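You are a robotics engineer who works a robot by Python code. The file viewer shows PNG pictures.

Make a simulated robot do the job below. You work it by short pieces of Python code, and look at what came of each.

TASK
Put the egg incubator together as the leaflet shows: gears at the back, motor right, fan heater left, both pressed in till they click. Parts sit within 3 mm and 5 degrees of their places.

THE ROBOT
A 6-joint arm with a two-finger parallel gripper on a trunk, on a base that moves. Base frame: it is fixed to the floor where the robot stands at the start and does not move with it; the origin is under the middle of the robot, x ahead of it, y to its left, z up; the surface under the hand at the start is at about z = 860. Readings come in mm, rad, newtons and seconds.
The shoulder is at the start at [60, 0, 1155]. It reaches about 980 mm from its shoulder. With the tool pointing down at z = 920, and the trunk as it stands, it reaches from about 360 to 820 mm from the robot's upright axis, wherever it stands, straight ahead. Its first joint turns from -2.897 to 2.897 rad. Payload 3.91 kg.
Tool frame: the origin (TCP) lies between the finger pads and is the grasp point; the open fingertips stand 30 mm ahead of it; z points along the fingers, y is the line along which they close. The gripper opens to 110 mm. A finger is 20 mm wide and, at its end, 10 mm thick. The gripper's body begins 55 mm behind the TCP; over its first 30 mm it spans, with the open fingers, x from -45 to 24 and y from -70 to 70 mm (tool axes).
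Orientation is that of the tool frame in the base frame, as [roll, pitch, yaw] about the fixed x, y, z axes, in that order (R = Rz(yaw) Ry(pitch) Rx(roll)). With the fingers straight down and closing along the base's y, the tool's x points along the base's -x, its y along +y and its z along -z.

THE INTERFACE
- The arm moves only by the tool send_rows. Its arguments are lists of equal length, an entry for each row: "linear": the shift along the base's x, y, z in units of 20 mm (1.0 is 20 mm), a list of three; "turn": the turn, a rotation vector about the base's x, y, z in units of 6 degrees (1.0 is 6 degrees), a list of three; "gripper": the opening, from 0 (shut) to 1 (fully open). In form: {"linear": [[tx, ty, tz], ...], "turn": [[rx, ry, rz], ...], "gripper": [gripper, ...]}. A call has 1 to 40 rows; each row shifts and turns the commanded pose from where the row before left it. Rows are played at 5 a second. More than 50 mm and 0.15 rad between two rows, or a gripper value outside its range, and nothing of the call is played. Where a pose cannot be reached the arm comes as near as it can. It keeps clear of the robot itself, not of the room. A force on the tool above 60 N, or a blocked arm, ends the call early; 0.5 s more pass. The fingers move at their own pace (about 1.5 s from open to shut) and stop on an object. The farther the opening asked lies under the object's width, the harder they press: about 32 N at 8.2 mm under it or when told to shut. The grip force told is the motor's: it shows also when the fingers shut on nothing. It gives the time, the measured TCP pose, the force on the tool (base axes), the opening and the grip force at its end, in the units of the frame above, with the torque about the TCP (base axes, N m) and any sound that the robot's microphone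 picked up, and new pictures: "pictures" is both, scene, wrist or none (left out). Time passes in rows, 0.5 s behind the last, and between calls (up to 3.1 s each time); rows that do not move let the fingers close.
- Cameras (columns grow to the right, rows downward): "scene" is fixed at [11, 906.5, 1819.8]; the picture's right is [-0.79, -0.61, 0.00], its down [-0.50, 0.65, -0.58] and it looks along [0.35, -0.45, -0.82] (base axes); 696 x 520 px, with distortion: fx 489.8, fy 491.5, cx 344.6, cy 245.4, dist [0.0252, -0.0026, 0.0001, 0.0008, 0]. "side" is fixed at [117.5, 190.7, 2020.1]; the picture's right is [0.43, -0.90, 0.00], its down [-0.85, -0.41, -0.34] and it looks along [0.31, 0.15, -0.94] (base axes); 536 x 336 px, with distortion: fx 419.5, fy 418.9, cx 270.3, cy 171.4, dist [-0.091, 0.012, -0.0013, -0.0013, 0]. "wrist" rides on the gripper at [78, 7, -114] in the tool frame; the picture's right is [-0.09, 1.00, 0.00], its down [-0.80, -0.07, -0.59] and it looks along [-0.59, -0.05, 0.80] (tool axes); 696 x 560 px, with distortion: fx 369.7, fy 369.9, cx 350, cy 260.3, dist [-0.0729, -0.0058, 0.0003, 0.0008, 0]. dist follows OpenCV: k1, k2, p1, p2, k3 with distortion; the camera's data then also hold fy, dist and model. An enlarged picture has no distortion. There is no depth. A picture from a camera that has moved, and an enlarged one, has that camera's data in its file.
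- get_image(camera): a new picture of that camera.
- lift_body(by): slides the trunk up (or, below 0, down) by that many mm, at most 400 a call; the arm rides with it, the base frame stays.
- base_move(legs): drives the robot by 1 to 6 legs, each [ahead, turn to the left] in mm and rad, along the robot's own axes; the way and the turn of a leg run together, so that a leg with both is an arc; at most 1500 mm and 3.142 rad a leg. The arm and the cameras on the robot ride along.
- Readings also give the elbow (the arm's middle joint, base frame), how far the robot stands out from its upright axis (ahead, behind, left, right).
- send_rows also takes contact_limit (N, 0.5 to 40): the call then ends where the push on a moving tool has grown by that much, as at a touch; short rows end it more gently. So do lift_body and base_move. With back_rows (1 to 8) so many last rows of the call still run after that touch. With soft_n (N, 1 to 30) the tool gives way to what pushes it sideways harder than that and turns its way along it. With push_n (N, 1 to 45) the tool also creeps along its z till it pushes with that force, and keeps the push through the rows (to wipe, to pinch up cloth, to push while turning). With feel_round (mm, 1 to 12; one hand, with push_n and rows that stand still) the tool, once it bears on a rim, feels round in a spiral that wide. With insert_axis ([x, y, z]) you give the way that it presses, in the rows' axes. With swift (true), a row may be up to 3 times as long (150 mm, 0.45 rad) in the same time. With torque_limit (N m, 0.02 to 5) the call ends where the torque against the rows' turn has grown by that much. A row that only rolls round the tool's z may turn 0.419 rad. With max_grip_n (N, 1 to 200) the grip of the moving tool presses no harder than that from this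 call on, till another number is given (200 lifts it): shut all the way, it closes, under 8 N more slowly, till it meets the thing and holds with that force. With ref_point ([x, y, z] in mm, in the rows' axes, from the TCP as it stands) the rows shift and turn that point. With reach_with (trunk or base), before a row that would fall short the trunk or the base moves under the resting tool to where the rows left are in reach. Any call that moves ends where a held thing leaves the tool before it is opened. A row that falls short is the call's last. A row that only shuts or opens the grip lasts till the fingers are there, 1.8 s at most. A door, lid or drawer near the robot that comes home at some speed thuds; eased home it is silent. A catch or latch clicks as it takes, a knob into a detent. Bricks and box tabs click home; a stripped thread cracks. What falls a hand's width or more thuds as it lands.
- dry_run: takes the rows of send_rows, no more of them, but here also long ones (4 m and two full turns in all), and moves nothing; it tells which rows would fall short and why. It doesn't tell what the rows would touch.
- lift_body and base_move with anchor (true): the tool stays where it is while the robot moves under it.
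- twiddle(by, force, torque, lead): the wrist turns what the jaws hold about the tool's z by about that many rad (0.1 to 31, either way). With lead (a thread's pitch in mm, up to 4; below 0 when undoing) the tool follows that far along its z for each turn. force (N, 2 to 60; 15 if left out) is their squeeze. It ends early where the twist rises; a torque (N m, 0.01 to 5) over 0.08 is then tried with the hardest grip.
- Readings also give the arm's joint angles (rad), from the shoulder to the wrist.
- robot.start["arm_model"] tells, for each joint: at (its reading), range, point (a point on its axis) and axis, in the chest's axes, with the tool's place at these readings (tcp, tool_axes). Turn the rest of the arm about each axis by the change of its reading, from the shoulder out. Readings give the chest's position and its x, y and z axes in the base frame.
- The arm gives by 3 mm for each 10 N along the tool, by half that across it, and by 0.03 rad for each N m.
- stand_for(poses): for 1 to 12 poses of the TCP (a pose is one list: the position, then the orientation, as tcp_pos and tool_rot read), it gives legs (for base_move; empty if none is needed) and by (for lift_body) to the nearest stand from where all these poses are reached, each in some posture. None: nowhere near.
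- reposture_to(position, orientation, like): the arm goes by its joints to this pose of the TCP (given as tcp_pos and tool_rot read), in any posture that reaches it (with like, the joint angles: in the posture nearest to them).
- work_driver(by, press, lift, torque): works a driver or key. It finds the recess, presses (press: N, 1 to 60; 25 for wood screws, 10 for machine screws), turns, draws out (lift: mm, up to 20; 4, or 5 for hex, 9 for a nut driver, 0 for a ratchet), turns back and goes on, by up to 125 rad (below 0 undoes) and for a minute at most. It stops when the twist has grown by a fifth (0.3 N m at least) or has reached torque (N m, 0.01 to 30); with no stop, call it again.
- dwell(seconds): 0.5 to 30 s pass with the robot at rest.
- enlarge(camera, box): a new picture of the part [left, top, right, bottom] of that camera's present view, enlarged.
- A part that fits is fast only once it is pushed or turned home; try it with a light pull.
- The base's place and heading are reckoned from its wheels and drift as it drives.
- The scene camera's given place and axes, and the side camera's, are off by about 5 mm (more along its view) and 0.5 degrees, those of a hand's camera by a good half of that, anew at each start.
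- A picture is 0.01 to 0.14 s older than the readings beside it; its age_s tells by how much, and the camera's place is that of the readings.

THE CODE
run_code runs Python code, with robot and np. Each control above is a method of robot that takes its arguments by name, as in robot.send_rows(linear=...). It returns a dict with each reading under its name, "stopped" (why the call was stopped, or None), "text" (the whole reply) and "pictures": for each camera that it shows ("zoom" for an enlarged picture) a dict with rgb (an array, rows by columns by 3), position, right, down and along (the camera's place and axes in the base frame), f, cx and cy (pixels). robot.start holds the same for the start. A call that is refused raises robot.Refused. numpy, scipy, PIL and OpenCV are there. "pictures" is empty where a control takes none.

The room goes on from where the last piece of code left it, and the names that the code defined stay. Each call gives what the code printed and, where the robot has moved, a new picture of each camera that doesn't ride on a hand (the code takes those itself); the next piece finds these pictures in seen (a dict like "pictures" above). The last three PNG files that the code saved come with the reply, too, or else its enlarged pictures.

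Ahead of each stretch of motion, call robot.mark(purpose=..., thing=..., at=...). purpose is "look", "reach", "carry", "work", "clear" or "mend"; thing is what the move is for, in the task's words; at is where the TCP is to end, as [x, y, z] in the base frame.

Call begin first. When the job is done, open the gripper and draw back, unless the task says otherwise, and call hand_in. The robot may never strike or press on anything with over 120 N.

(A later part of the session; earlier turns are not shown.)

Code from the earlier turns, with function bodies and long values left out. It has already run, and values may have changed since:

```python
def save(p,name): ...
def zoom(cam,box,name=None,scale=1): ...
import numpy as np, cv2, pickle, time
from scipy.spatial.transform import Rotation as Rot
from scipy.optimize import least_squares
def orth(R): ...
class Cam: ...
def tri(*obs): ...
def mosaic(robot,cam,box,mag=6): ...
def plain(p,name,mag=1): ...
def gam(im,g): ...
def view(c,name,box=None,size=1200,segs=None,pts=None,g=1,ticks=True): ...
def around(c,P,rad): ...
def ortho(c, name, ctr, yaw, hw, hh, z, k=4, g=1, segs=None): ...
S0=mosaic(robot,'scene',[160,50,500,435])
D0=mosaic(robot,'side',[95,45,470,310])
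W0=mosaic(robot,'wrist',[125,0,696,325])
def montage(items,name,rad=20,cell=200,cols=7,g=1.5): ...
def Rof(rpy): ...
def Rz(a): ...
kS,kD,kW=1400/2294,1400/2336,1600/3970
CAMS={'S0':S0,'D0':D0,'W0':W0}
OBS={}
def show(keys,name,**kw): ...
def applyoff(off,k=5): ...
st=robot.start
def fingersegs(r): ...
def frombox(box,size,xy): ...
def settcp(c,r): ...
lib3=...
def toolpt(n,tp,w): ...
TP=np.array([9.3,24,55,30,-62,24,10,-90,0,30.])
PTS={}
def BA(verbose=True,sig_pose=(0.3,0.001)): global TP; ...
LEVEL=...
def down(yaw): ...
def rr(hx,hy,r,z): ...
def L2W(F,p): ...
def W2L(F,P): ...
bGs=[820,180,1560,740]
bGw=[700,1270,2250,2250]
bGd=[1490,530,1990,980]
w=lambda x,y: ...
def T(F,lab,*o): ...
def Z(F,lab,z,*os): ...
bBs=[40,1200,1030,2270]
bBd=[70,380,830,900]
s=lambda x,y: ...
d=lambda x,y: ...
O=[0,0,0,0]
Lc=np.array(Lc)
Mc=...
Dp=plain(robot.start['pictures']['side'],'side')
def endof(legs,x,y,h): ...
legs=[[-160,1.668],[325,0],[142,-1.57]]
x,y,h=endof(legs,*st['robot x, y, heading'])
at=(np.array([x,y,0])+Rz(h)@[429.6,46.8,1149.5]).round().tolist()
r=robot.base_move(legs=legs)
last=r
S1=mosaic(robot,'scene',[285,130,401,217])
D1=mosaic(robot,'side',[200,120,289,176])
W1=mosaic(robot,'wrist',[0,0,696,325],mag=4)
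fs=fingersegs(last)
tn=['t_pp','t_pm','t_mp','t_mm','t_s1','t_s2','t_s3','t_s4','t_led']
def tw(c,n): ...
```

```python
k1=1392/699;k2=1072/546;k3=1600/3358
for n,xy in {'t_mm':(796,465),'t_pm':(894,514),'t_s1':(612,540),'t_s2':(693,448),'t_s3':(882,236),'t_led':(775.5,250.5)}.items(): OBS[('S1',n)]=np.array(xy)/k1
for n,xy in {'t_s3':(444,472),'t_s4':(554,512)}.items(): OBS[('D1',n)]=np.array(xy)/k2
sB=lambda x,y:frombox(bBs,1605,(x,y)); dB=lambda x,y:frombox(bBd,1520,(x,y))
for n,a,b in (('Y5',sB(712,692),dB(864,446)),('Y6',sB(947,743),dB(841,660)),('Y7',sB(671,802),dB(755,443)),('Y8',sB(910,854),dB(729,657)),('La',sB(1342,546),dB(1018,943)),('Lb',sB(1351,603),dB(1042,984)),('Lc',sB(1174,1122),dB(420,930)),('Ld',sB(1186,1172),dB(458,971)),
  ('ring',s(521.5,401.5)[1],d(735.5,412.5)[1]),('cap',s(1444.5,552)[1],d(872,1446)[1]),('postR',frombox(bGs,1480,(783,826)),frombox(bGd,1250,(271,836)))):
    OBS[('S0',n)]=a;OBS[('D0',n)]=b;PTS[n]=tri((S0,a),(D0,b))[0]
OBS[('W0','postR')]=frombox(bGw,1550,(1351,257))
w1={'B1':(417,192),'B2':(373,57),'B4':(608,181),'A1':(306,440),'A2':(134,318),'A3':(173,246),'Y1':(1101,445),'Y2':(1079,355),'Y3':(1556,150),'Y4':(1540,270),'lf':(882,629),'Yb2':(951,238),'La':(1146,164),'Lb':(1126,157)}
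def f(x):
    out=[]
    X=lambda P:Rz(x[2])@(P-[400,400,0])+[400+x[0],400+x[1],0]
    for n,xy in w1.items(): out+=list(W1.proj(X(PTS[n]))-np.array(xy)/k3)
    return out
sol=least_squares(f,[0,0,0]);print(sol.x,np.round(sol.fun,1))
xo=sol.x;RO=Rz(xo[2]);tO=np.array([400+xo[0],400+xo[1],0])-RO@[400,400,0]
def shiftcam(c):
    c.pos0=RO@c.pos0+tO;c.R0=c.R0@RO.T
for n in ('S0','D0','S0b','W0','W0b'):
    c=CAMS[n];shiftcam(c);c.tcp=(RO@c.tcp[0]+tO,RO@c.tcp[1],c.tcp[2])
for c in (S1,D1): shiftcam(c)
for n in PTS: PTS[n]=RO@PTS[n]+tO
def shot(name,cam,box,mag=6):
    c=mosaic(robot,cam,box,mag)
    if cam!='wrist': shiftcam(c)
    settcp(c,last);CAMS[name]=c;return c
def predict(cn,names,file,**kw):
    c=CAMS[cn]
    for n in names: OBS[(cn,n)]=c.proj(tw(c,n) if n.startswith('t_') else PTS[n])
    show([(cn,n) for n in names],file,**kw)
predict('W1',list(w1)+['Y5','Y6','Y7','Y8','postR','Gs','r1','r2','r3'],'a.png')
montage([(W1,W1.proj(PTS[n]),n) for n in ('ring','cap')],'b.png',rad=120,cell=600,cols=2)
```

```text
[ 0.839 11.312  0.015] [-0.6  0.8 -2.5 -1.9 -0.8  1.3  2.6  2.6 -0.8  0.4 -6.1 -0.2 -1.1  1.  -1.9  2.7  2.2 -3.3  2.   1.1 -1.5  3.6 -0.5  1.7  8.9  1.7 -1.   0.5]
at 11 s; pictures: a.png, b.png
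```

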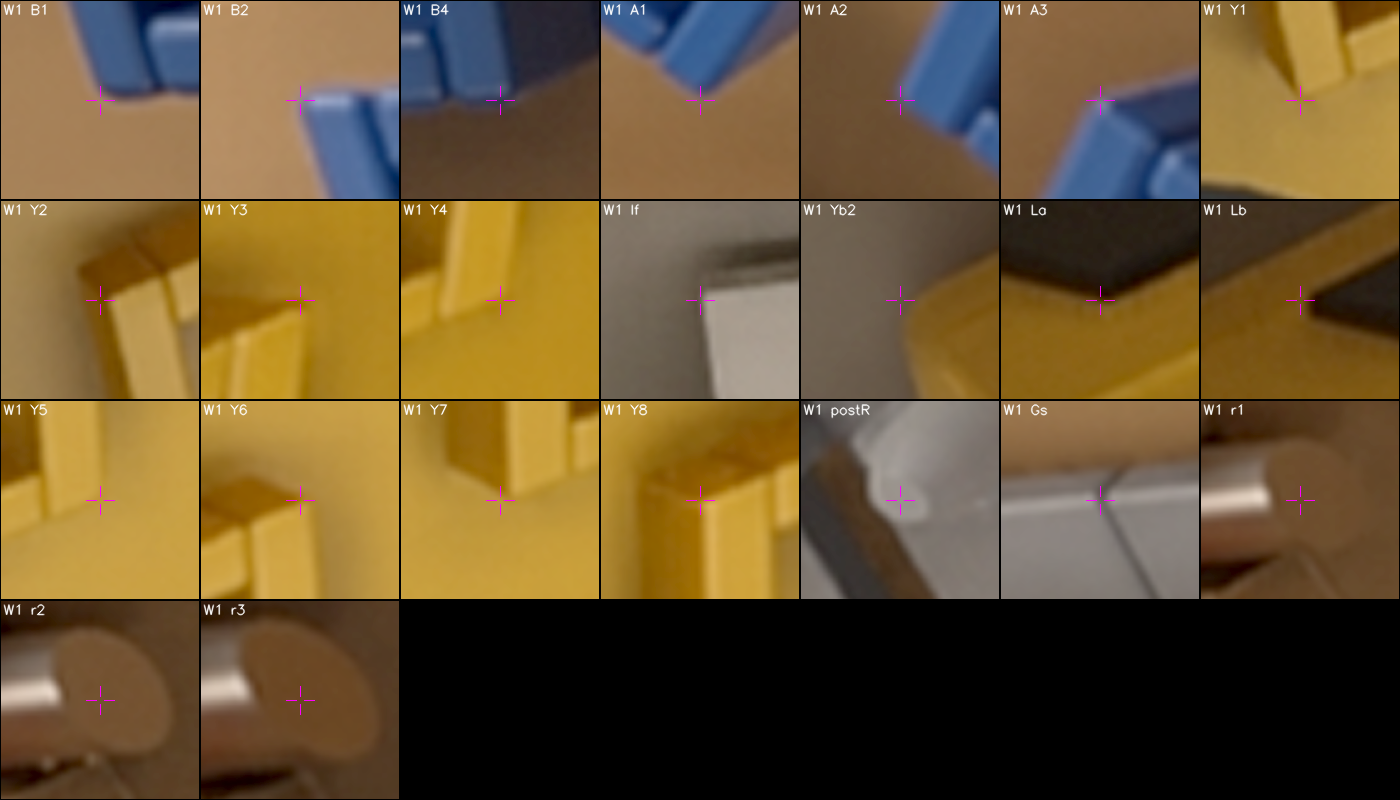

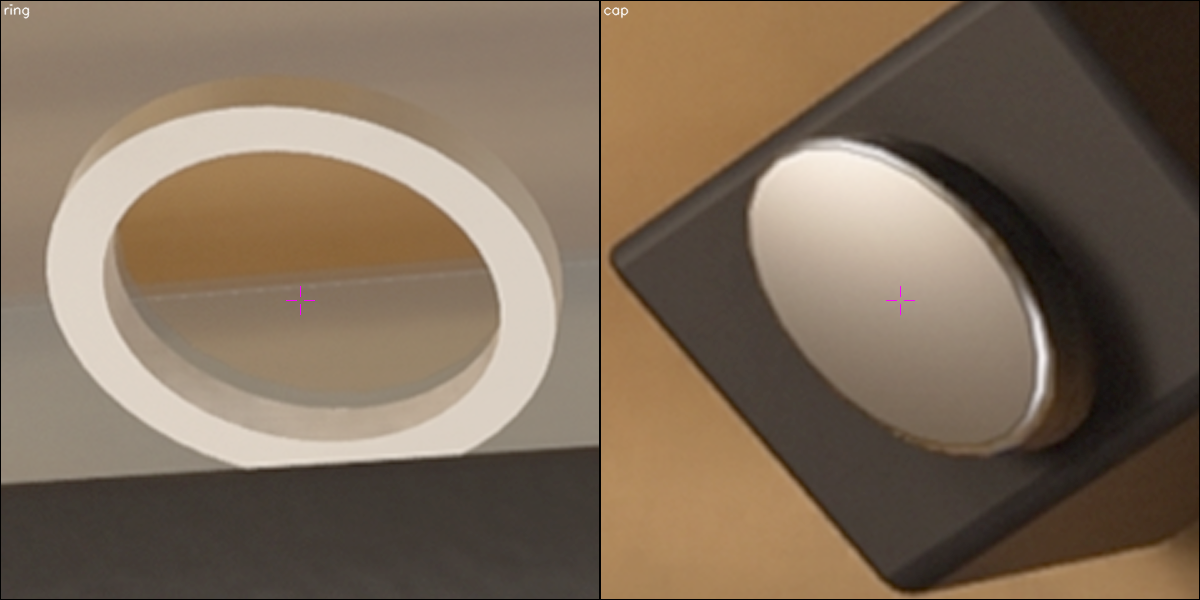

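```python
applyoff({'W1':dict(B1=(-1,-2),B2=(-2,-7),B4=(12,0),A1=(0,-2),A2=(-3,-3),A3=(0,1),Y1=(0,-6),Y2=(10,2),Y3=(6,7),Y4=(7,-2),lf=(1,-8),Yb2=(-2,10),La=(6,2),Lb=(5,8),Y5=(3,0),Y6=(10,0),Y7=(12,-4),Y8=(4,0),postR=(4,0),Gs=(0,-3),r1=(12,-7),r2=(12,-9),r3=(10,-10))})
OBS[('W1','ring')]=W1.proj(PTS['ring'])+[0.6,-0.5];OBS[('W1','cap')]=W1.proj(PTS['cap'])+[0.6,-0.8]
LEVEL[3]=['Y%d'%i for i in range(1,9)];LEVEL+= [['La','Lc'],['Lb','Ld']]
lib3=lib3.replace("out.append((E/np.repeat(sig_pose,3)).ravel())","SG=np.tile(np.repeat(sig_pose,3),(len(E),1));SG[pi[tuple(np.round(W0.tcp[0],0))],[0,1,5]]=[20,20,.03];out.append((E/SG).ravel())")
exec(lib3);BA()
```

```text
cost 44.305627916624765 n 375 172
scene [ 0.548 -2.142 11.493] [-0.216  0.604  0.187] +- [1.6   1.078 5.51 ] [0.048 0.094 0.087]
side [-0.102 -0.929  4.089] [-0.445 -0.064 -0.114] +- [1.183 1.472 5.761] [0.086 0.062 0.09 ]
wrist [-0.048 -1.624 -1.605] [-0.224 -0.007  0.045] +- [0.179 0.38  1.042] [0.089 0.069 0.065]
TP [  9.373  22.84   45.751  25.097 -63.286  24.348   6.633 -87.16    0.366  29.971]
pose [391, 428, 1149] [-0.012  0.008  0.052] [-0.008 -0.019  0.002]
pose [433, 58, 1150] [-0.307  1.18  -0.04 ] [-0.008  0.009 -0.012]
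  big ('S0', 'r1') [-2.222 -0.143] 0.8
  big ('W0', 'r1') [-0.604 -3.302] 1.3
A1 [473.5 143.  889.9] [0.9 1.8 1.6]
A2 [407.6  83.3 889.9] [0.8 2.2 1.6]
A3 [374.5 119.7 889.9] [0.7 1.9 1.6]
A4 [440.3 179.6 889.7] [0.8 1.6 1.6]
B1 [352.  245.3 889.9] [0.6 1.2 1.6]
B2 [302.7 243.  889.9] [0.8 1.2 1.6]
B3 [298.5 331.5 889.9] [0.8 0.8 1.6]
B4 [347.7 334.  889.9] [0.6 0.7 1.6]
F [700.2 413.2 909.5] [2.1 0.7 1.6]
G1 [521.  174.3 872.7] [1.1 1.7 1.7]
G2 [717.9 195.5 872.7] [2.2 1.6 1.7]
Gs [524.9 137.9 872.6] [1.1 1.9 1.7]
Gs2 [548.1 -75.9 872.6] [1.4 3.1 1.7]
H1 [729.6 349.7 879.8] [2.2 0.9 1.8]
H2 [756.2 120.3 879.8] [2.4 2.1 1.8]
La [339.4 572.6 905.3] [0.6 1.  1.6]
Lb [339.  572.1 875.9] [0.7 1.  1.8]
Lc [279.7 698.3 905.3] [0.9 1.7 1.6]
Ld [279.2 698.2 875.7] [1.  1.7 1.8]
Y1 [480.3 595.  877.1] [0.9 1.1 1.8]
Y2 [429.3 570.6 877.2] [0.7 1.  1.8]
Y3 [335.  768.8 877.1] [0.8 2.1 1.8]
Y4 [386.1 793.1 877.2] [0.8 2.3 1.8]
Y5 [439.  681.6 877.2] [0.8 1.6 1.8]
Y6 [387.8 657.4 877.3] [0.7 1.5 1.8]
Y7 [427.3 706.4 877. ] [0.8 1.7 1.8]
Y8 [376.2 682.  877. ] [0.7 1.6 1.8]
Yb [244.9 773.4 859.4] [1.2 2.2 1.9]
Yb2 [375.8 497.9 859.3] [0.6 0.6 1.9]
Yt1 [565.6 592.7 925.4] [1.3 1.1 1.6]
Yt2 [251.  770.7 925.5] [1.1 2.1 1.6]
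brd [279.4 408.3 867.5] [0.9 0.6 1.8]
brd3 [795.3 -95.  867.4] [2.8 3.4 1.8]
cap [336.9 153.5 908.2] [0.7 1.8 1.6]
lf [628.4 477.3 864.8] [1.7 0.7 1.9]
postR [541.7 148.  917.7] [1.2 1.8 1.5]
r1 [486.3  66.  887.3] [1.  2.3 1.6]
r2 [440.   61.  887.3] [0.9 2.3 1.6]
r3 [393.5  55.9 887.3] [0.8 2.3 1.6]
r4 [346.8  50.5 887.3] [0.9 2.4 1.6]
ring [599.6 323.7 949. ] [1.5 0.9 1.4]
tab [913.8 -94.2 859.5] [3.5 3.4 1.9]
xr [ 829.4  219.5 1085. ] [2.8 1.6 1.1]
xy [ 842.8  137.7 1055.1] [2.9 2.  1.1]
at 11 s; pictures: none, as the robot has not moved
```

```python
lib4=r'''
from scipy.ndimage import gaussian_filter1d
RD=np.diag([-1.,1,-1]); J1=np.array([29.,350.])
def wrap(a): return (a+np.pi)%(2*np.pi)-np.pi
def state(r=None):
    r=r or last;P=np.array(r['tcp_pos']);R=Rof(r['tool_rot']);M=R@RD
    psi=np.arctan2(M[1,0]-M[0,1],M[0,0]+M[1,1])
    q=r['joint angles'];ref=0.09-q[0]-q[6];psi=ref+wrap(psi-ref)
    tilt=Rot.from_matrix(M@Rz(psi).T).as_rotvec()
    return P,psi,tilt
def plan(wps,v=42,w=0.135,blend=35,acc=3.0,g0=None,tilt=(0,0,0),tail=0,vend=None):
    # wps: (x,y,z,psi_deg or None,grip_mm or None); psi and grip are interpolated along the way
    P,psi,t0=state()
    pts=[P]+[np.array(a[:3],float) for a in wps]
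    s=np.r_[0,np.cumsum([max(np.linalg.norm(pts[i+1]-pts[i]),1e-3) for i in range(len(wps))])]
    def chan(j,v0,f=lambda x:x):
        ks=[0]+[i+1 for i,a in enumerate(wps) if len(a)>j and a[j] is not None]
        return s[ks],[v0]+[f(wps[k-1][j]) for k in ks[1:]]
    N=2000;u=np.linspace(0,s[-1],N)
    X=np.stack([np.interp(u,s,[p[i] for p in pts]) for i in range(3)],1)
    for i in range(1,len(pts)-1):
        b=blend[i-1] if hasattr(blend,'__len__') else blend
        b=min(b,(s[i]-s[i-1])*(0.5 if i>1 else .95),(s[i+1]-s[i])*(0.5 if i<len(pts)-2 else .95))
        if b<=0: continue
        A=pts[i]+(pts[i-1]-pts[i])*b/(s[i]-s[i-1]);B=pts[i]+(pts[i+1]-pts[i])*b/(s[i+1]-s[i])
        m=np.abs(u-s[i])<b;t=((u[m]-s[i]+b)/(2*b))[:,None];X[m]=(1-t)**2*A+2*t*(1-t)*pts[i]+t**2*B
    Y=np.interp(u,*chan(3,psi,np.radians));G=np.interp(u,*chan(4,GRIP if g0 is None else g0))
    Ys=gaussian_filter1d(np.r_[2*Y[0]-Y[300:0:-1],Y,2*Y[-1]-Y[-2:-302:-1]],25)[300:-300]
    c=np.r_[0,np.cumsum(((np.linalg.norm(np.diff(X,axis=0),axis=1)/v)**4+(np.diff(Ys)/w)**4)**.25)]
    L=c[-1];n=int(np.ceil(L+acc)) if L>acc else max(int(np.ceil(2*np.sqrt(L*acc))),1)
    a=min(acc,n/2);tt=(np.arange(n*20)+.5)/20;sp=np.minimum(np.minimum(tt,n-tt)/a,1);cs=np.r_[0,np.cumsum(sp)][::20];cs=cs/cs[-1]*L
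    Xr=np.stack([np.interp(cs,c,X[:,i]) for i in range(3)],1);Yr=np.interp(cs,c,Ys);Gr=np.interp(cs,c,G)
    Rs=[Rot.from_rotvec(t0+(np.array(tilt)-t0)*f)*Rot.from_rotvec([0,0,y]) for f,y in zip(cs/L,Yr)]
    lin=(np.diff(Xr,axis=0)/20).tolist();turn=[((Rs[i+1]*Rs[i].inv()).as_rotvec()/np.radians(6)).tolist() for i in range(n)]
    gr=np.clip(Gr[1:]/110,0,1).tolist()
    return dict(linear=lin+[[0,0,0]]*tail,turn=turn+[[0,0,0]]*tail,gripper=gr+[gr[-1]]*tail)
def rep(r):
    P,psi,t=state(r)
    std=('t:','tcp_pos','tool_rot','wrist_force','ft_torque','gripper_width','finger_force','joint angles','elbow','trunk travel','robot x','stands out','chest')
    print('t',r['t'],'P',P,'psi %.2f'%np.degrees(psi),'tilt',np.degrees(t[:2]).round(2),'F',r['wrist_force'],'M',r['ft_torque'],'w',r['gripper_width'],'gf',r['finger_force'],'stop',r['stopped'],'chest',r['chest position'],'q',r['joint angles'])
    for l in r['text'].split('\n'):
        if not l.startswith(std): print('   >>',l)
def send(rows,**kw):
    global last,GRIP
    r=robot.send_rows(**rows,**kw);last=r;GRIP=rows['gripper'][-1]*110;rep(r);return r
def still(n,g): return dict(linear=[[0,0,0]]*n,turn=[[0,0,0]]*n,gripper=[g/110]*n)
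def cat(*rs): return {k:sum((r[k] for r in rs),[]) for k in rs[0]}
def dry(rows):
    print(len(rows['linear']),'rows:',robot.dry_run(**rows)['text'])
def mark(p,thing,at): robot.mark(purpose=p,thing=thing,at=[round(float(v),1) for v in at[:3]])
'''
open('lib4.py','w').write(lib4);exec(lib4);GRIP=110
TB=np.mean([PTS['B%d'%i] for i in (1,2,3,4)],0);v=PTS['B4']+PTS['B3']-PTS['B1']-PTS['B2'];aB=np.degrees(np.arctan2(v[1],v[0]));print(TB,aB)
dry(plan([(TB[0],TB[1],1010,aB-90),(TB[0],TB[1],905)]))
rows=plan([(TB[0],TB[1],1020,aB-90),(TB[0],TB[1],960)]);dry(rows);print(np.round(rows['linear'],2))
```

```text
[325.24  288.445 889.881] 92.75359075008303
11 rows: every row is in reach
10 rows: every row is in reach
[[-0.1  -0.21 -0.2 ]
 [-0.3  -0.64 -0.59]
 [-0.5  -1.06 -0.98]
 [-0.6  -1.27 -1.17]
 [-0.6  -1.27 -1.17]
 [-0.6  -1.27 -1.17]
 [-0.47 -1.   -1.44]
 [-0.12 -0.25 -1.49]
 [ 0.    0.   -0.92]
 [ 0.    0.   -0.31]]
at 11 s; pictures: scene, side
```

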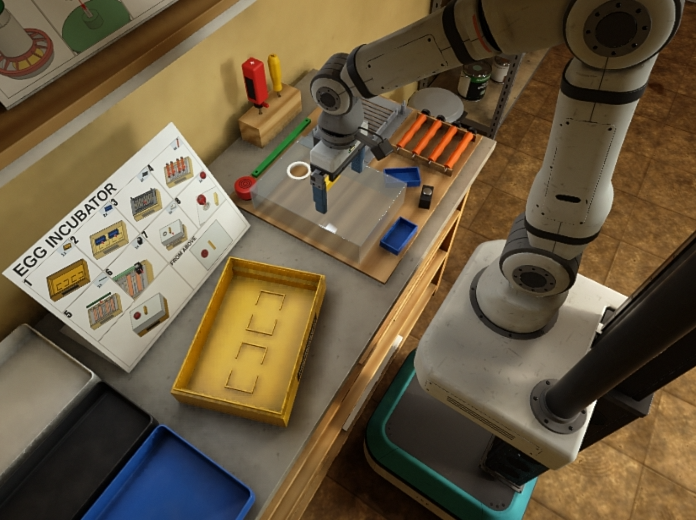

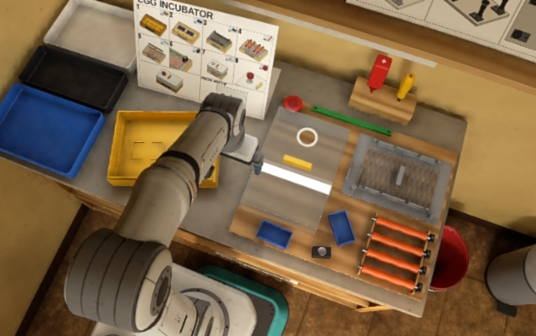

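```python
mark('reach','first water tray',[TB[0],TB[1],906])
send(rows)
def wbox(cam,Ps,pad=15):
    p=robot.get_image(camera=cam)['pictures'][cam];c=Cam(cam,p['position'],[p['right'],p['down'],p['along']],p['f'],p['cx'],p['cy'],p['rgb'])
    if cam!='wrist': shiftcam(c)
    uv=c.proj(np.array(Ps));n=(uv-[c.cx,c.cy])/c.f;r2=np.minimum((n**2).sum(1,keepdims=True),2);uv=n*(1+p['dist'][0]*r2+p['dist'][1]*r2**2)*c.f+[c.cx,c.cy]
    return [*(uv.min(0)-pad),*(uv.max(0)+pad)]
W2=shot('W2','wrist',[0,0,696,325],mag=3)
S2=shot('S2','scene',wbox('scene',[tw(W2,n) for n in tn],5))
view(W2,'a.png',size=1500,pts=[p for p in PTS.values() if (p-W2.pos0)@W2.R0[2]>50],g=1.3)
predict('W2',['B1','B2','B3','B4','A1','A2','A3','r1','r2'],'b.png')
predict('S2',['t_mm','t_pm','t_s1','t_s2','t_s3','t_s4','t_led'],'c.png',rad=10)
```

```text
t 13.4 P [326.  287.1 960.9] psi 3.01 tilt [-0.16  0.16] F [1.0, 0.1, 1.0] M [0.0, -0.03, 0.0] w 109.8 gf 0.1 stop None chest [-29.3, 344.2, 1154.7] q [0.295, 0.36, 0.0, 2.539, -0.016, 0.243, -0.243]
   >> joints allow a turn about the tool's z of: [3.316, -2.793]
at 13 s; pictures: scene, side, a.png, b.png, c.png
```

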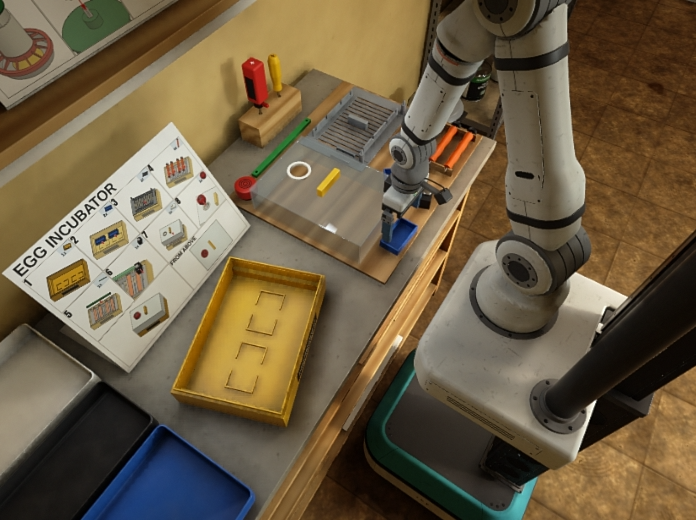

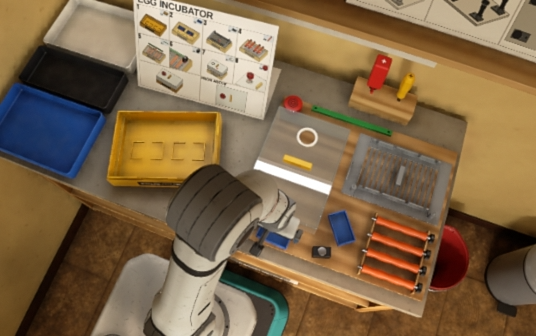

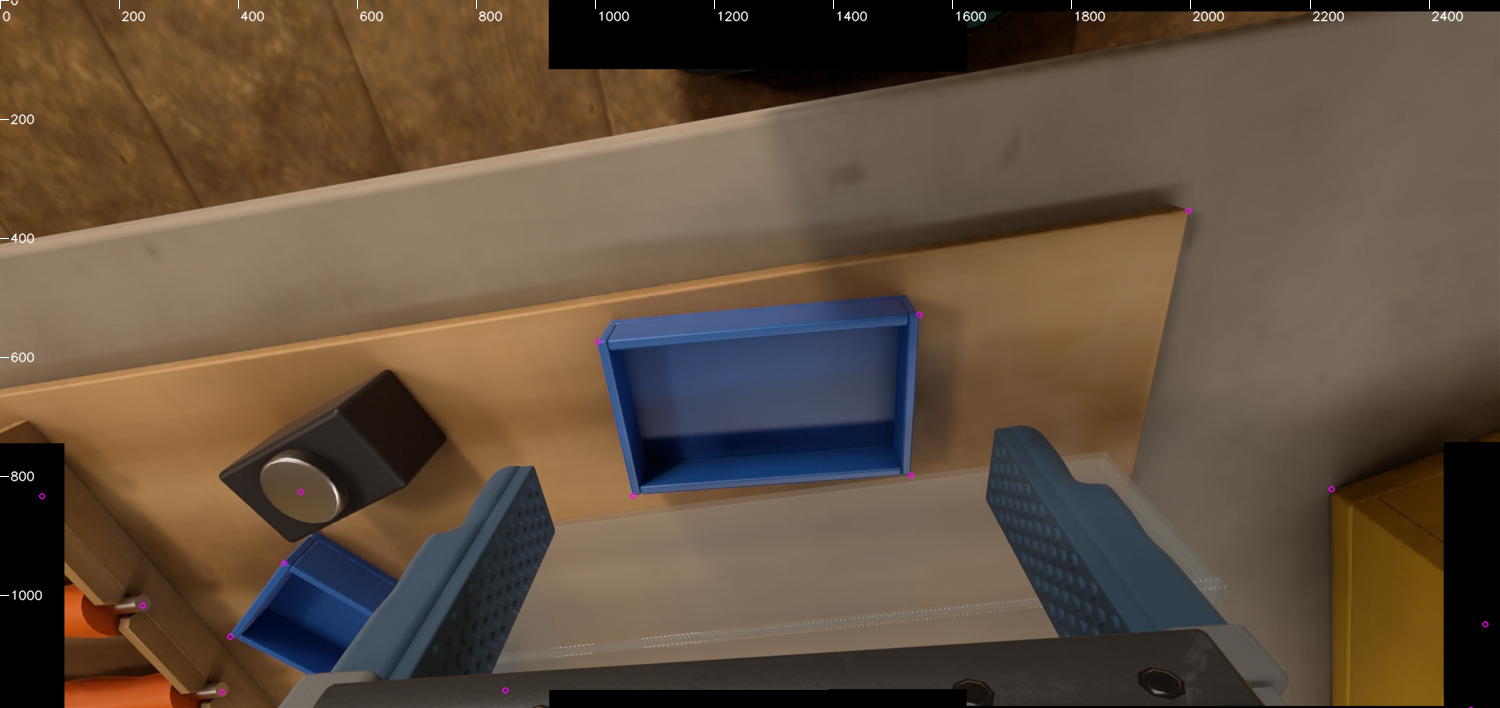

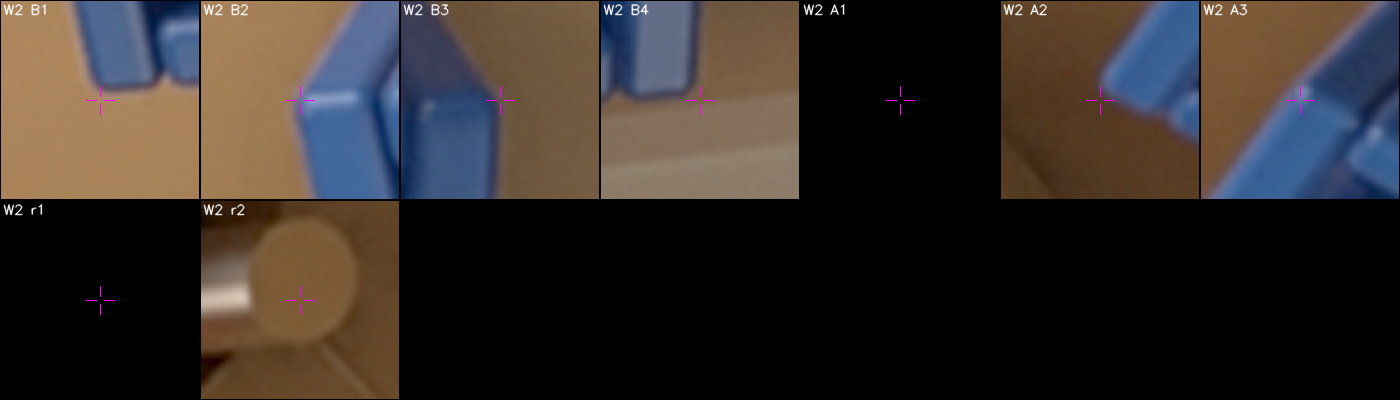

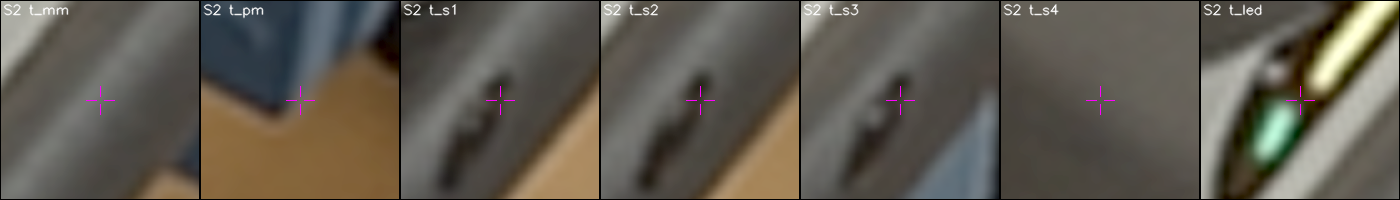

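```python
applyoff({'W2':dict(B1=(-6,-7),B2=(-6,-4),B3=(-2,-4),B4=(-5,-3),A1=None,A2=(-2,-13),A3=(-1,-13),r1=None,r2=(2,-21))})
applyoff({'S2':dict(t_mm=None,t_pm=(-22,24),t_s1=(-24,30),t_s2=(-24,30),t_s3=(-22,28),t_s4=None,t_led=(-26,33))},10)
OBS[('W2','cap')]=np.array([301,490])*W2.rgb.shape[1]/1500
BA(sig_pose=(0.5,0.0015))
```

```text
cost 53.65872671024926 n 407 178
scene [ 0.716 -2.598 11.519] [-0.226  0.614  0.181] +- [1.615 0.959 2.797] [0.047 0.087 0.089]
side [ 0.373 -0.882  3.9  ] [-0.452 -0.079 -0.111] +- [1.147 1.533 2.814] [0.083 0.062 0.088]
wrist [-0.023 -1.636 -1.719] [-0.236 -0.028  0.029] +- [0.182 0.369 0.684] [0.091 0.07  0.064]
TP [  9.364  22.83   45.797  25.114 -63.308  24.327   6.681 -87.182   0.364  29.965]
pose [326, 287, 961] [ 0.101  0.331 -0.3  ] [-0.254 -0.049  0.003]
pose [391, 428, 1149] [-0.139 -0.29   0.194] [ 0.027 -0.005  0.003]
pose [433, 58, 1150] [-0.429  0.89   0.122] [ 0.022  0.025 -0.003]
  big ('S0', 'r1') [-2.276 -0.064] 0.8
  big ('W0', 'r1') [-0.588 -3.342] 1.3
  big ('S1', 't_mm') [-0.1    2.115] 0.9
A1 [473.3 142.8 890.1] [0.7 0.8 0.8]
A2 [407.4  83.  890.2] [0.6 0.9 0.8]
A3 [374.4 119.5 890.1] [0.6 0.8 0.8]
A4 [440.1 179.3 890. ] [0.6 0.7 0.9]
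B1 [351.8 245.  890.1] [0.5 0.6 0.9]
B2 [302.5 242.7 890.1] [0.5 0.6 0.9]
B3 [298.4 331.2 890.2] [0.5 0.5 0.8]
B4 [347.5 333.7 890.1] [0.5 0.5 0.8]
F [699.9 412.9 909.7] [1.2 0.8 1. ]
G1 [520.7 174.  872.9] [0.8 0.8 0.9]
G2 [717.6 195.2 872.9] [1.3 0.9 1. ]
Gs [524.7 137.6 872.9] [0.8 0.8 0.9]
Gs2 [547.9 -76.1 872.8] [1.1 1.4 1. ]
H1 [729.3 349.4 880. ] [1.3 0.8 1.1]
H2 [755.9 120.1 880. ] [1.4 1.1 1.1]
La [339.2 572.3 905.6] [0.6 0.8 1. ]
Lb [338.8 571.8 876.2] [0.6 0.8 1. ]
Lc [279.5 698.  905.6] [0.8 1.1 1. ]
Ld [279.  697.8 876.1] [0.8 1.1 1. ]
Y1 [480.  594.7 877.4] [0.8 0.8 1. ]
Y2 [429.1 570.3 877.5] [0.7 0.8 1. ]
Y3 [334.8 768.4 877.4] [0.9 1.3 1. ]
Y4 [385.9 792.8 877.6] [0.9 1.3 1. ]
Y5 [438.8 681.3 877.6] [0.8 1.  1. ]
Y6 [387.6 657.  877.7] [0.7 1.  1. ]
Y7 [427.1 706.  877.4] [0.8 1.1 1. ]
Y8 [376.  681.6 877.4] [0.7 1.  1. ]
Yb [244.8 773.1 859.8] [0.9 1.3 1.1]
Yb2 [375.6 497.6 859.6] [0.6 0.6 1.1]
Yt1 [565.3 592.4 925.7] [1.  0.9 1. ]
Yt2 [250.8 770.4 925.8] [0.9 1.3 1. ]
brd [279.3 408.  867.8] [0.6 0.6 1.1]
brd3 [795.  -95.2 867.7] [1.7 1.6 1.1]
cap [336.7 153.3 908.3] [0.6 0.8 0.9]
lf [628.1 477.  865.1] [1.1 0.7 1.2]
postR [541.5 147.8 918. ] [0.8 0.8 0.9]
r1 [486.1  65.7 887.5] [0.8 1.  0.9]
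r2 [439.7  60.7 887.4] [0.7 1.  0.9]
r3 [393.3  55.6 887.5] [0.7 1.  0.9]
r4 [346.6  50.2 887.5] [0.7 1.  0.9]
ring [599.3 323.4 949.2] [1.  0.6 1. ]
tab [913.3 -94.3 859.8] [2.  1.7 1.1]
xr [ 829.1  219.2 1085.2] [1.5 1.  1. ]
xy [ 842.5  137.4 1055.3] [1.6 1.2 1. ]
at 13 s; pictures: none, as the robot has not moved
```

```python
TB=np.mean([PTS['B%d'%i] for i in (1,2,3,4)],0)
send(cat(plan([(TB[0],TB[1],906,aB-90,100)],v=25,acc=2),still(1,100),still(1,0)),max_grip_n=20)
W3=shot('W3','wrist',[174,60,522,325],mag=3);view(W3,'a.png',size=1300,g=1.5);print(W3.rgb.shape)
```

```text
t 15.4 P [325.9 289.1 906.1] psi 2.73 tilt [ 0.04 -0.23] F [0.4, -0.5, 1.5] M [0.0, 0.0, 0.01] w 89.0 gf 16.6 stop None chest [-29.4, 344.3, 1154.7] q [0.298, 0.543, 0.0, 2.536, 0.04, 0.059, -0.295]
   >> mean force: [0.03, 0.19, -0.11]
   >> joints allow a turn about the tool's z of: [3.491, -2.793]
(828, 1097, 3)
at 15 s; pictures: scene, side, a.png
```

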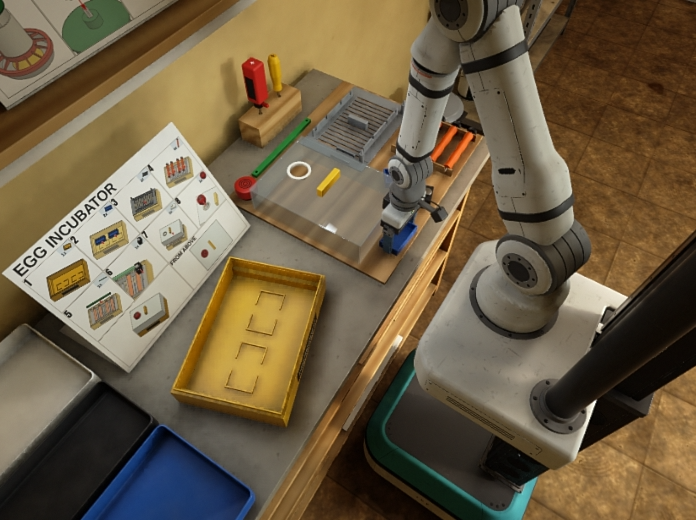

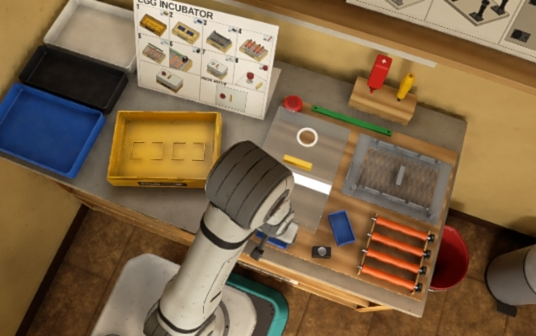

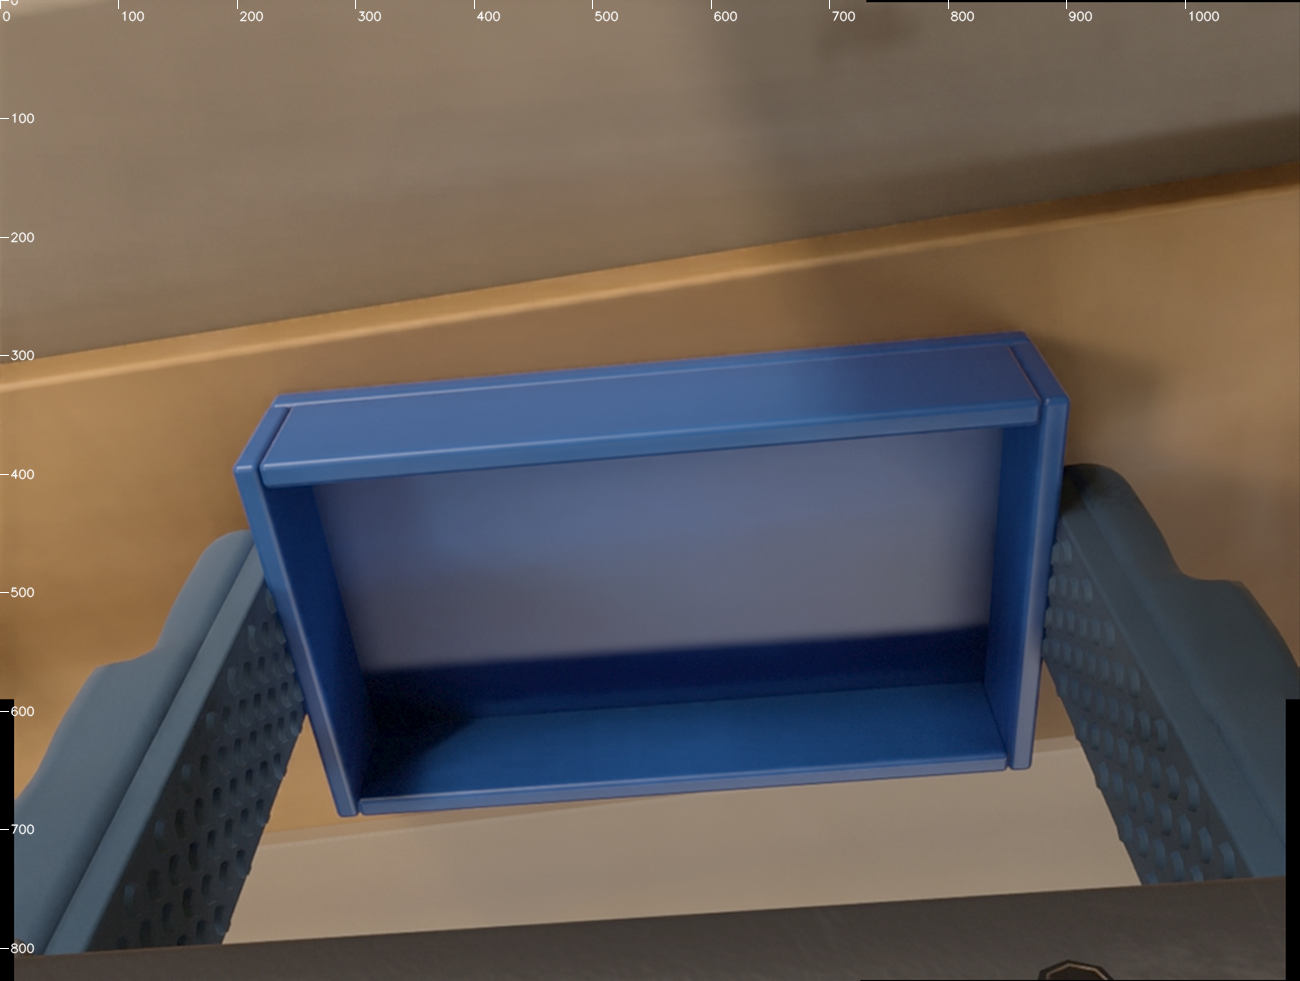

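```python
Ys=np.array([PTS['Y%d'%i] for i in range(1,9)]);v=PTS['Y1']+PTS['Y2']-PTS['Y3']-PTS['Y4']
FB=[*Ys.mean(0)[:2],860,np.arctan2(v[1],v[0])];PSI=np.degrees(FB[3])+90;print(FB,PSI,W2L(FB,Ys).round(1))
SL=L2W(FB,[-61.7,0,0]);SR=L2W(FB,[61.7,0,0])
P=state()[0]
rows=plan([(P[0],P[1],1005,5),(SL[0],SL[1],1005,PSI),(SL[0],SL[1],926)],blend=45);dry(rows)
mark('carry','first water tray',[SL[0],SL[1],911])
send(rows)
W4=shot('W4','wrist',[120,0,560,325],mag=3);view(W4,'a.png',size=1300,g=1.3,pts=Ys);print(W4.rgb.shape)
S4=shot('S4','scene',wbox('scene',[tw(W4,n) for n in tn]+list(Ys[[2,3,6,7]]),3));view(S4,'b.png',size=1000,g=1.3,pts=list(Ys)+[tw(W4,n) for n in tn]);print(S4.rgb.shape)
```

```text
[np.float64(407.41067149786244), np.float64(681.5120814575115), 860, np.float64(-1.126887605058044)] 25.43409624456892 [[ 109.6   28.3   17.4]
 [ 109.7  -28.2   17.5]
 [-109.7  -28.3   17.4]
 [-109.7   28.4   17.6]
 [  13.7   28.2   17.6]
 [  13.6  -28.4   17.7]
 [ -13.7   28.3   17.4]
 [ -13.6  -28.3   17.4]]
18 rows: every row is in reach
t 19.5 P [377.1 738.2 925.8] psi 25.30 tilt [ 0.06 -0.04] F [0.4, -0.1, -0.3] M [-0.01, 0.0, -0.01] w 88.7 gf 17.3 stop None chest [-29.4, 344.4, 1154.7] q [-0.749, 0.731, 0.0, 1.864, -0.002, 0.546, 0.398]
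   >> joints allow a turn about the tool's z of: [2.618, -3.316]
(1057, 1459, 3)
(517, 695, 3)
at 19 s; pictures: scene, side, a.png, b.png
```

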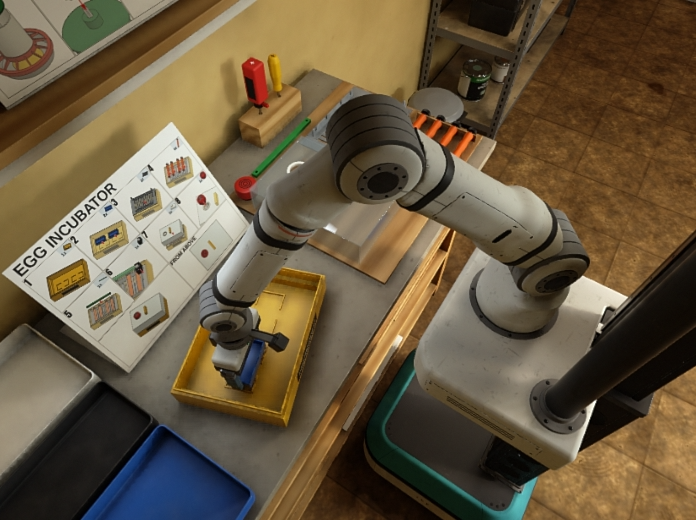

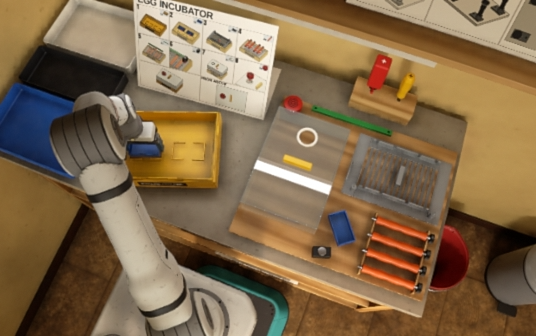

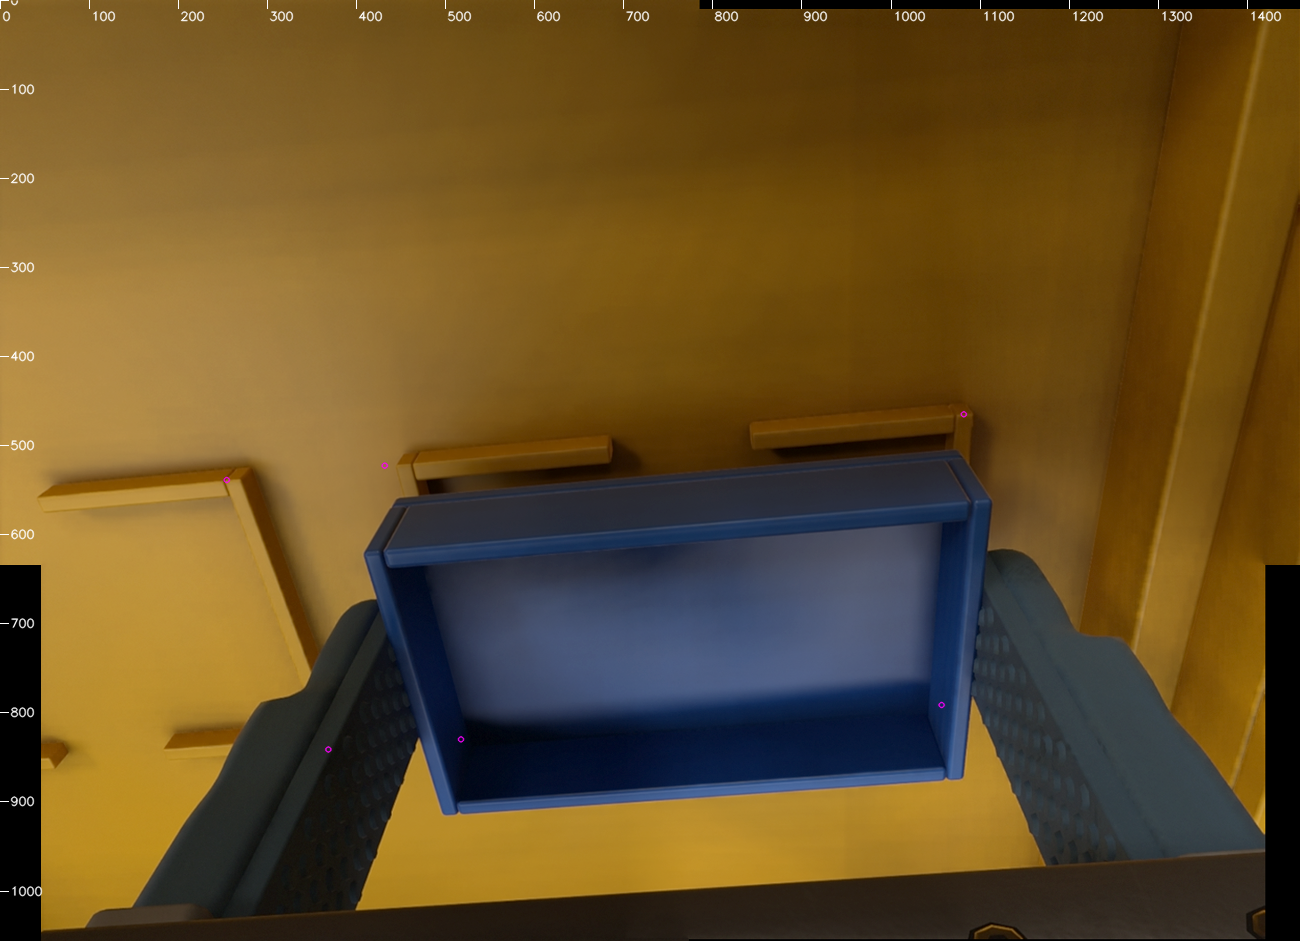

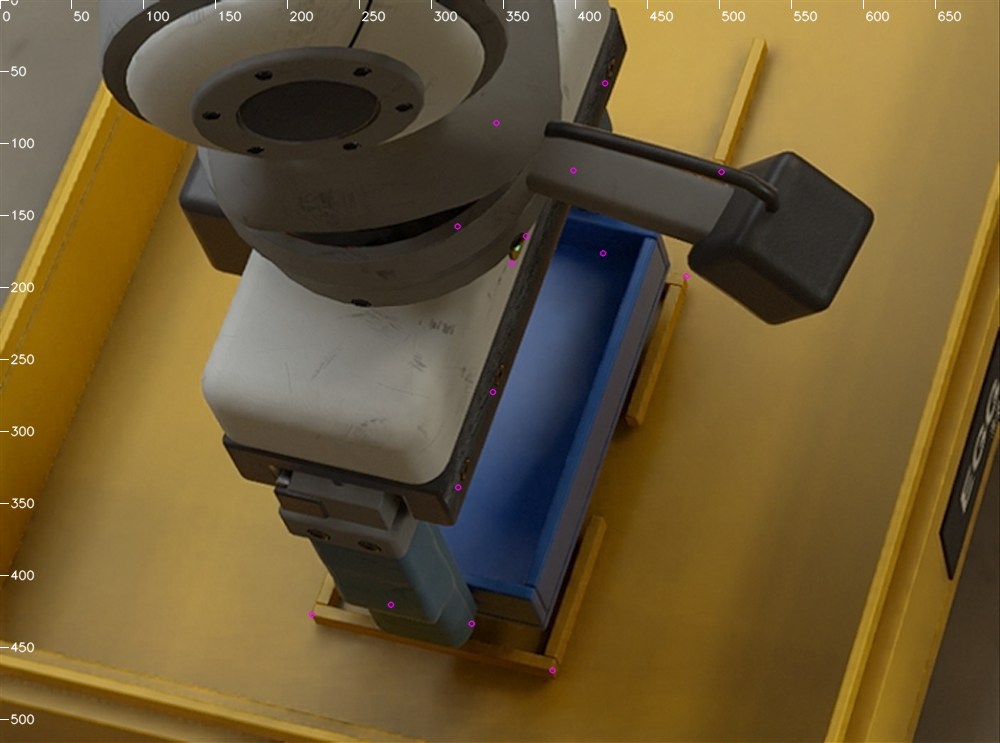

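```python
k=1459/1300;k2=695/1000
for n,xy in {'Y6':(242,476),'Y8':(398,464),'Y3':(973,413)}.items(): OBS[('W4',n)]=np.array(xy)*k
for n,xy in {'t_led':(517,249),'t_s1':(464,469),'t_s2':(499,373),'t_s4':(612,68)}.items(): OBS[('S4',n)]=np.array(xy)*k2
for n,a,b in (('h4a',(991,501),(532,598)),('h4b',(364,552),(662,233))): OBS[('W4',n)]=np.array(a)*k;OBS[('S4',n)]=np.array(b)*k2
BA(verbose=['Y','h4','tab','B'],sig_pose=(1.5,0.003))
def fitpose(obs,F0,sig=(50,50,50,1,1,1)):
    # obs: (cam, local point, uv); pose: x,y,z,yaw,tiltx,tilty
    F0=np.r_[F0,np.zeros(6-len(F0))]
    def X(x,p): return Rot.from_rotvec([x[4],x[5],0]).apply(np.asarray(p,float)@Rz(x[3]).T)+x[:3]
    def f(x): return np.r_[np.concatenate([c.proj(X(x,p))-uv for c,p,uv in obs]),(x-F0)/sig]
    s=least_squares(f,F0,x_scale=[1,1,1,.01,.01,.01]);print('fit',s.x[:3].round(2),np.degrees(s.x[3:]).round(2),'res',s.fun[:-6].round(1));return s.x
trayobs=lambda c,k,L:[(c,p,np.array(xy)*k) for p,xy in zip([(44.8,-24.8,22),(-44.8,-24.8,22),(44.8,24.8,22),(-44.8,24.8,22),(44.8,-24.8,0),(-44.8,-24.8,0)],L)]
ft=fitpose(trayobs(W4,k,[(364,552),(991,501),(445,815),(964,779),(397,499),(960,450)]),[*SL[:2],888,FB[3]])
def getFB():
    Ys=np.array([PTS['Y%d'%i] for i in range(1,9)]);v=PTS['Y1']+PTS['Y2']-PTS['Y3']-PTS['Y4']
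    return [*Ys.mean(0)[:2],PTS['Yb2'][2],np.arctan2(v[1],v[0])]
FB=getFB();print(np.round(FB,3),np.degrees(FB[3]),'tray in base frame',W2L(FB,ft[:3]),np.degrees(ft[3]-FB[3]),W2L(FB,[PTS[n] for n in('Y3','Y4','Y7','Y8')]))
```

```text
cost 64.63746319398425 n 435 190
scene [ 0.778 -1.532  7.4  ] [-0.212  0.594  0.188] +- [1.893 1.206 3.343] [0.049 0.101 0.103]
side [-0.335 -0.695 -0.019] [-0.435 -0.057 -0.119] +- [1.573 1.866 3.642] [0.091 0.068 0.106]
wrist [-0.05  -1.519 -2.369] [-0.227 -0.001  0.021] +- [0.195 0.431 0.747] [0.119 0.077 0.064]
TP [  9.404  23.002  45.908  25.135 -63.802  24.471   6.776 -87.718   0.586  29.959]
pose [326, 287, 961] [-0.243  0.404 -1.07 ] [-0.309 -0.075 -0.019]
pose [377, 738, 926] [ 0.327 -0.525  0.866] [0.297 0.106 0.093]
pose [391, 428, 1149] [-0.307  0.301  0.255] [ 0.006 -0.029 -0.016]
pose [433, 58, 1150] [-0.431  0.109  0.244] [-0.016 -0.001 -0.033]
  big ('S0', 'r1') [-2.254 -0.07 ] 0.8
  big ('W0', 'r1') [-0.611 -3.32 ] 1.3
  big ('S4', 'h4b') [ 0.195 -4.178] 0.9
B1 [351.6 244.9 889.3] [1.  1.2 1.1]
B2 [302.1 242.6 889.3] [1.  1.2 1.1]
B3 [297.9 331.5 889.3] [1.  1.  1.1]
B4 [347.2 333.9 889.3] [1.  1.  1.1]
Y1 [480.3 596.  876.5] [1.1 1.  1.2]
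Y2 [429.1 571.5 876.6] [1.  1.  1.2]
Y3 [334.5 770.4 876.5] [1.1 1.4 1.2]
Y4 [385.8 794.9 876.6] [1.1 1.4 1.2]
Y5 [438.9 682.9 876.7] [1.1 1.2 1.2]
Y6 [387.4 658.5 876.7] [1.  1.1 1.2]
Y7 [427.2 707.8 876.4] [1.1 1.2 1.2]
Y8 [375.8 683.2 876.5] [1.  1.1 1.2]
Yb [244.1 775.1 858.8] [1.2 1.4 1.3]
Yb2 [375.4 498.5 858.7] [0.9 0.9 1.3]
Yt1 [566.  593.7 925. ] [1.3 1.1 1.2]
Yt2 [250.1 772.3 925.1] [1.1 1.4 1.2]
h4a [338.  766.5 908.9] [1.1 1.3 1.3]
h4b [374.3 686.4 912.1] [1.6 1.3 2.8]
tab [915.6 -95.9 858.8] [2.5 2.5 1.3]
fit [379.67 736.94 887.02] [-64.47   0.38   0.06] res [ 0.2  2.2  0.9  0.4 -0.8  1.6 -0.3  2.2  3.  -3.5 -3.1 -2.9]
[407.371 683.142 858.664  -1.127] -64.56081102057216 tray in base frame [-60.487  -1.908  28.354] 0.09351431577920488 [[-110.1    -28.374   17.83 ]
 [-110.153   28.487   17.976]
 [ -13.732   28.447   17.765]
 [ -13.585  -28.458   17.86 ]]
at 19 s; pictures: none, as the robot has not moved
```

```python
for c in ('W4','S4'): OBS.pop((c,'h4b'))
def rel(d,dpsi=0,F=None,g=None,**kw):
    P,psi,t=state();d=Rz((F or FB)[3])@np.array(d,float)
    kw.setdefault('tilt',t);kw.setdefault('v',10);kw.setdefault('acc',2)
    return plan([(*(P+d),np.degrees(psi)+dpsi,g)],**kw)
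P0=state()[0];send(rel([-1.4,1.9,-8],-0.1));print(Rz(FB[3]).T@(state()[0]-P0))
W5=shot('W5','wrist',[174,40,522,227],mag=3);view(W5,'a.png',size=1100,g=1.5);print(W5.rgb.shape)
S5=shot('S5','scene',wbox('scene',[SL+[0,0,30]],3));view(S5,'b.png',around(S5,SL+[0,0,25],65),size=700,g=1.5);
```

```text
t 20.2 P [379.7 738.9 916.3] psi 25.30 tilt [0.03 0.01] F [-0.3, 0.0, -0.2] M [-0.01, -0.03, -0.03] w 88.7 gf 17.7 stop None chest [-29.2, 344.4, 1154.7] q [-0.75, 0.752, 0.0, 1.852, -0.002, 0.538, 0.398]
   >> joints allow a turn about the tool's z of: [2.618, -3.316]
[ 0.485  2.649 -9.5  ]
(597, 1107, 3)
at 20 s; pictures: scene, side, a.png, b.png
```

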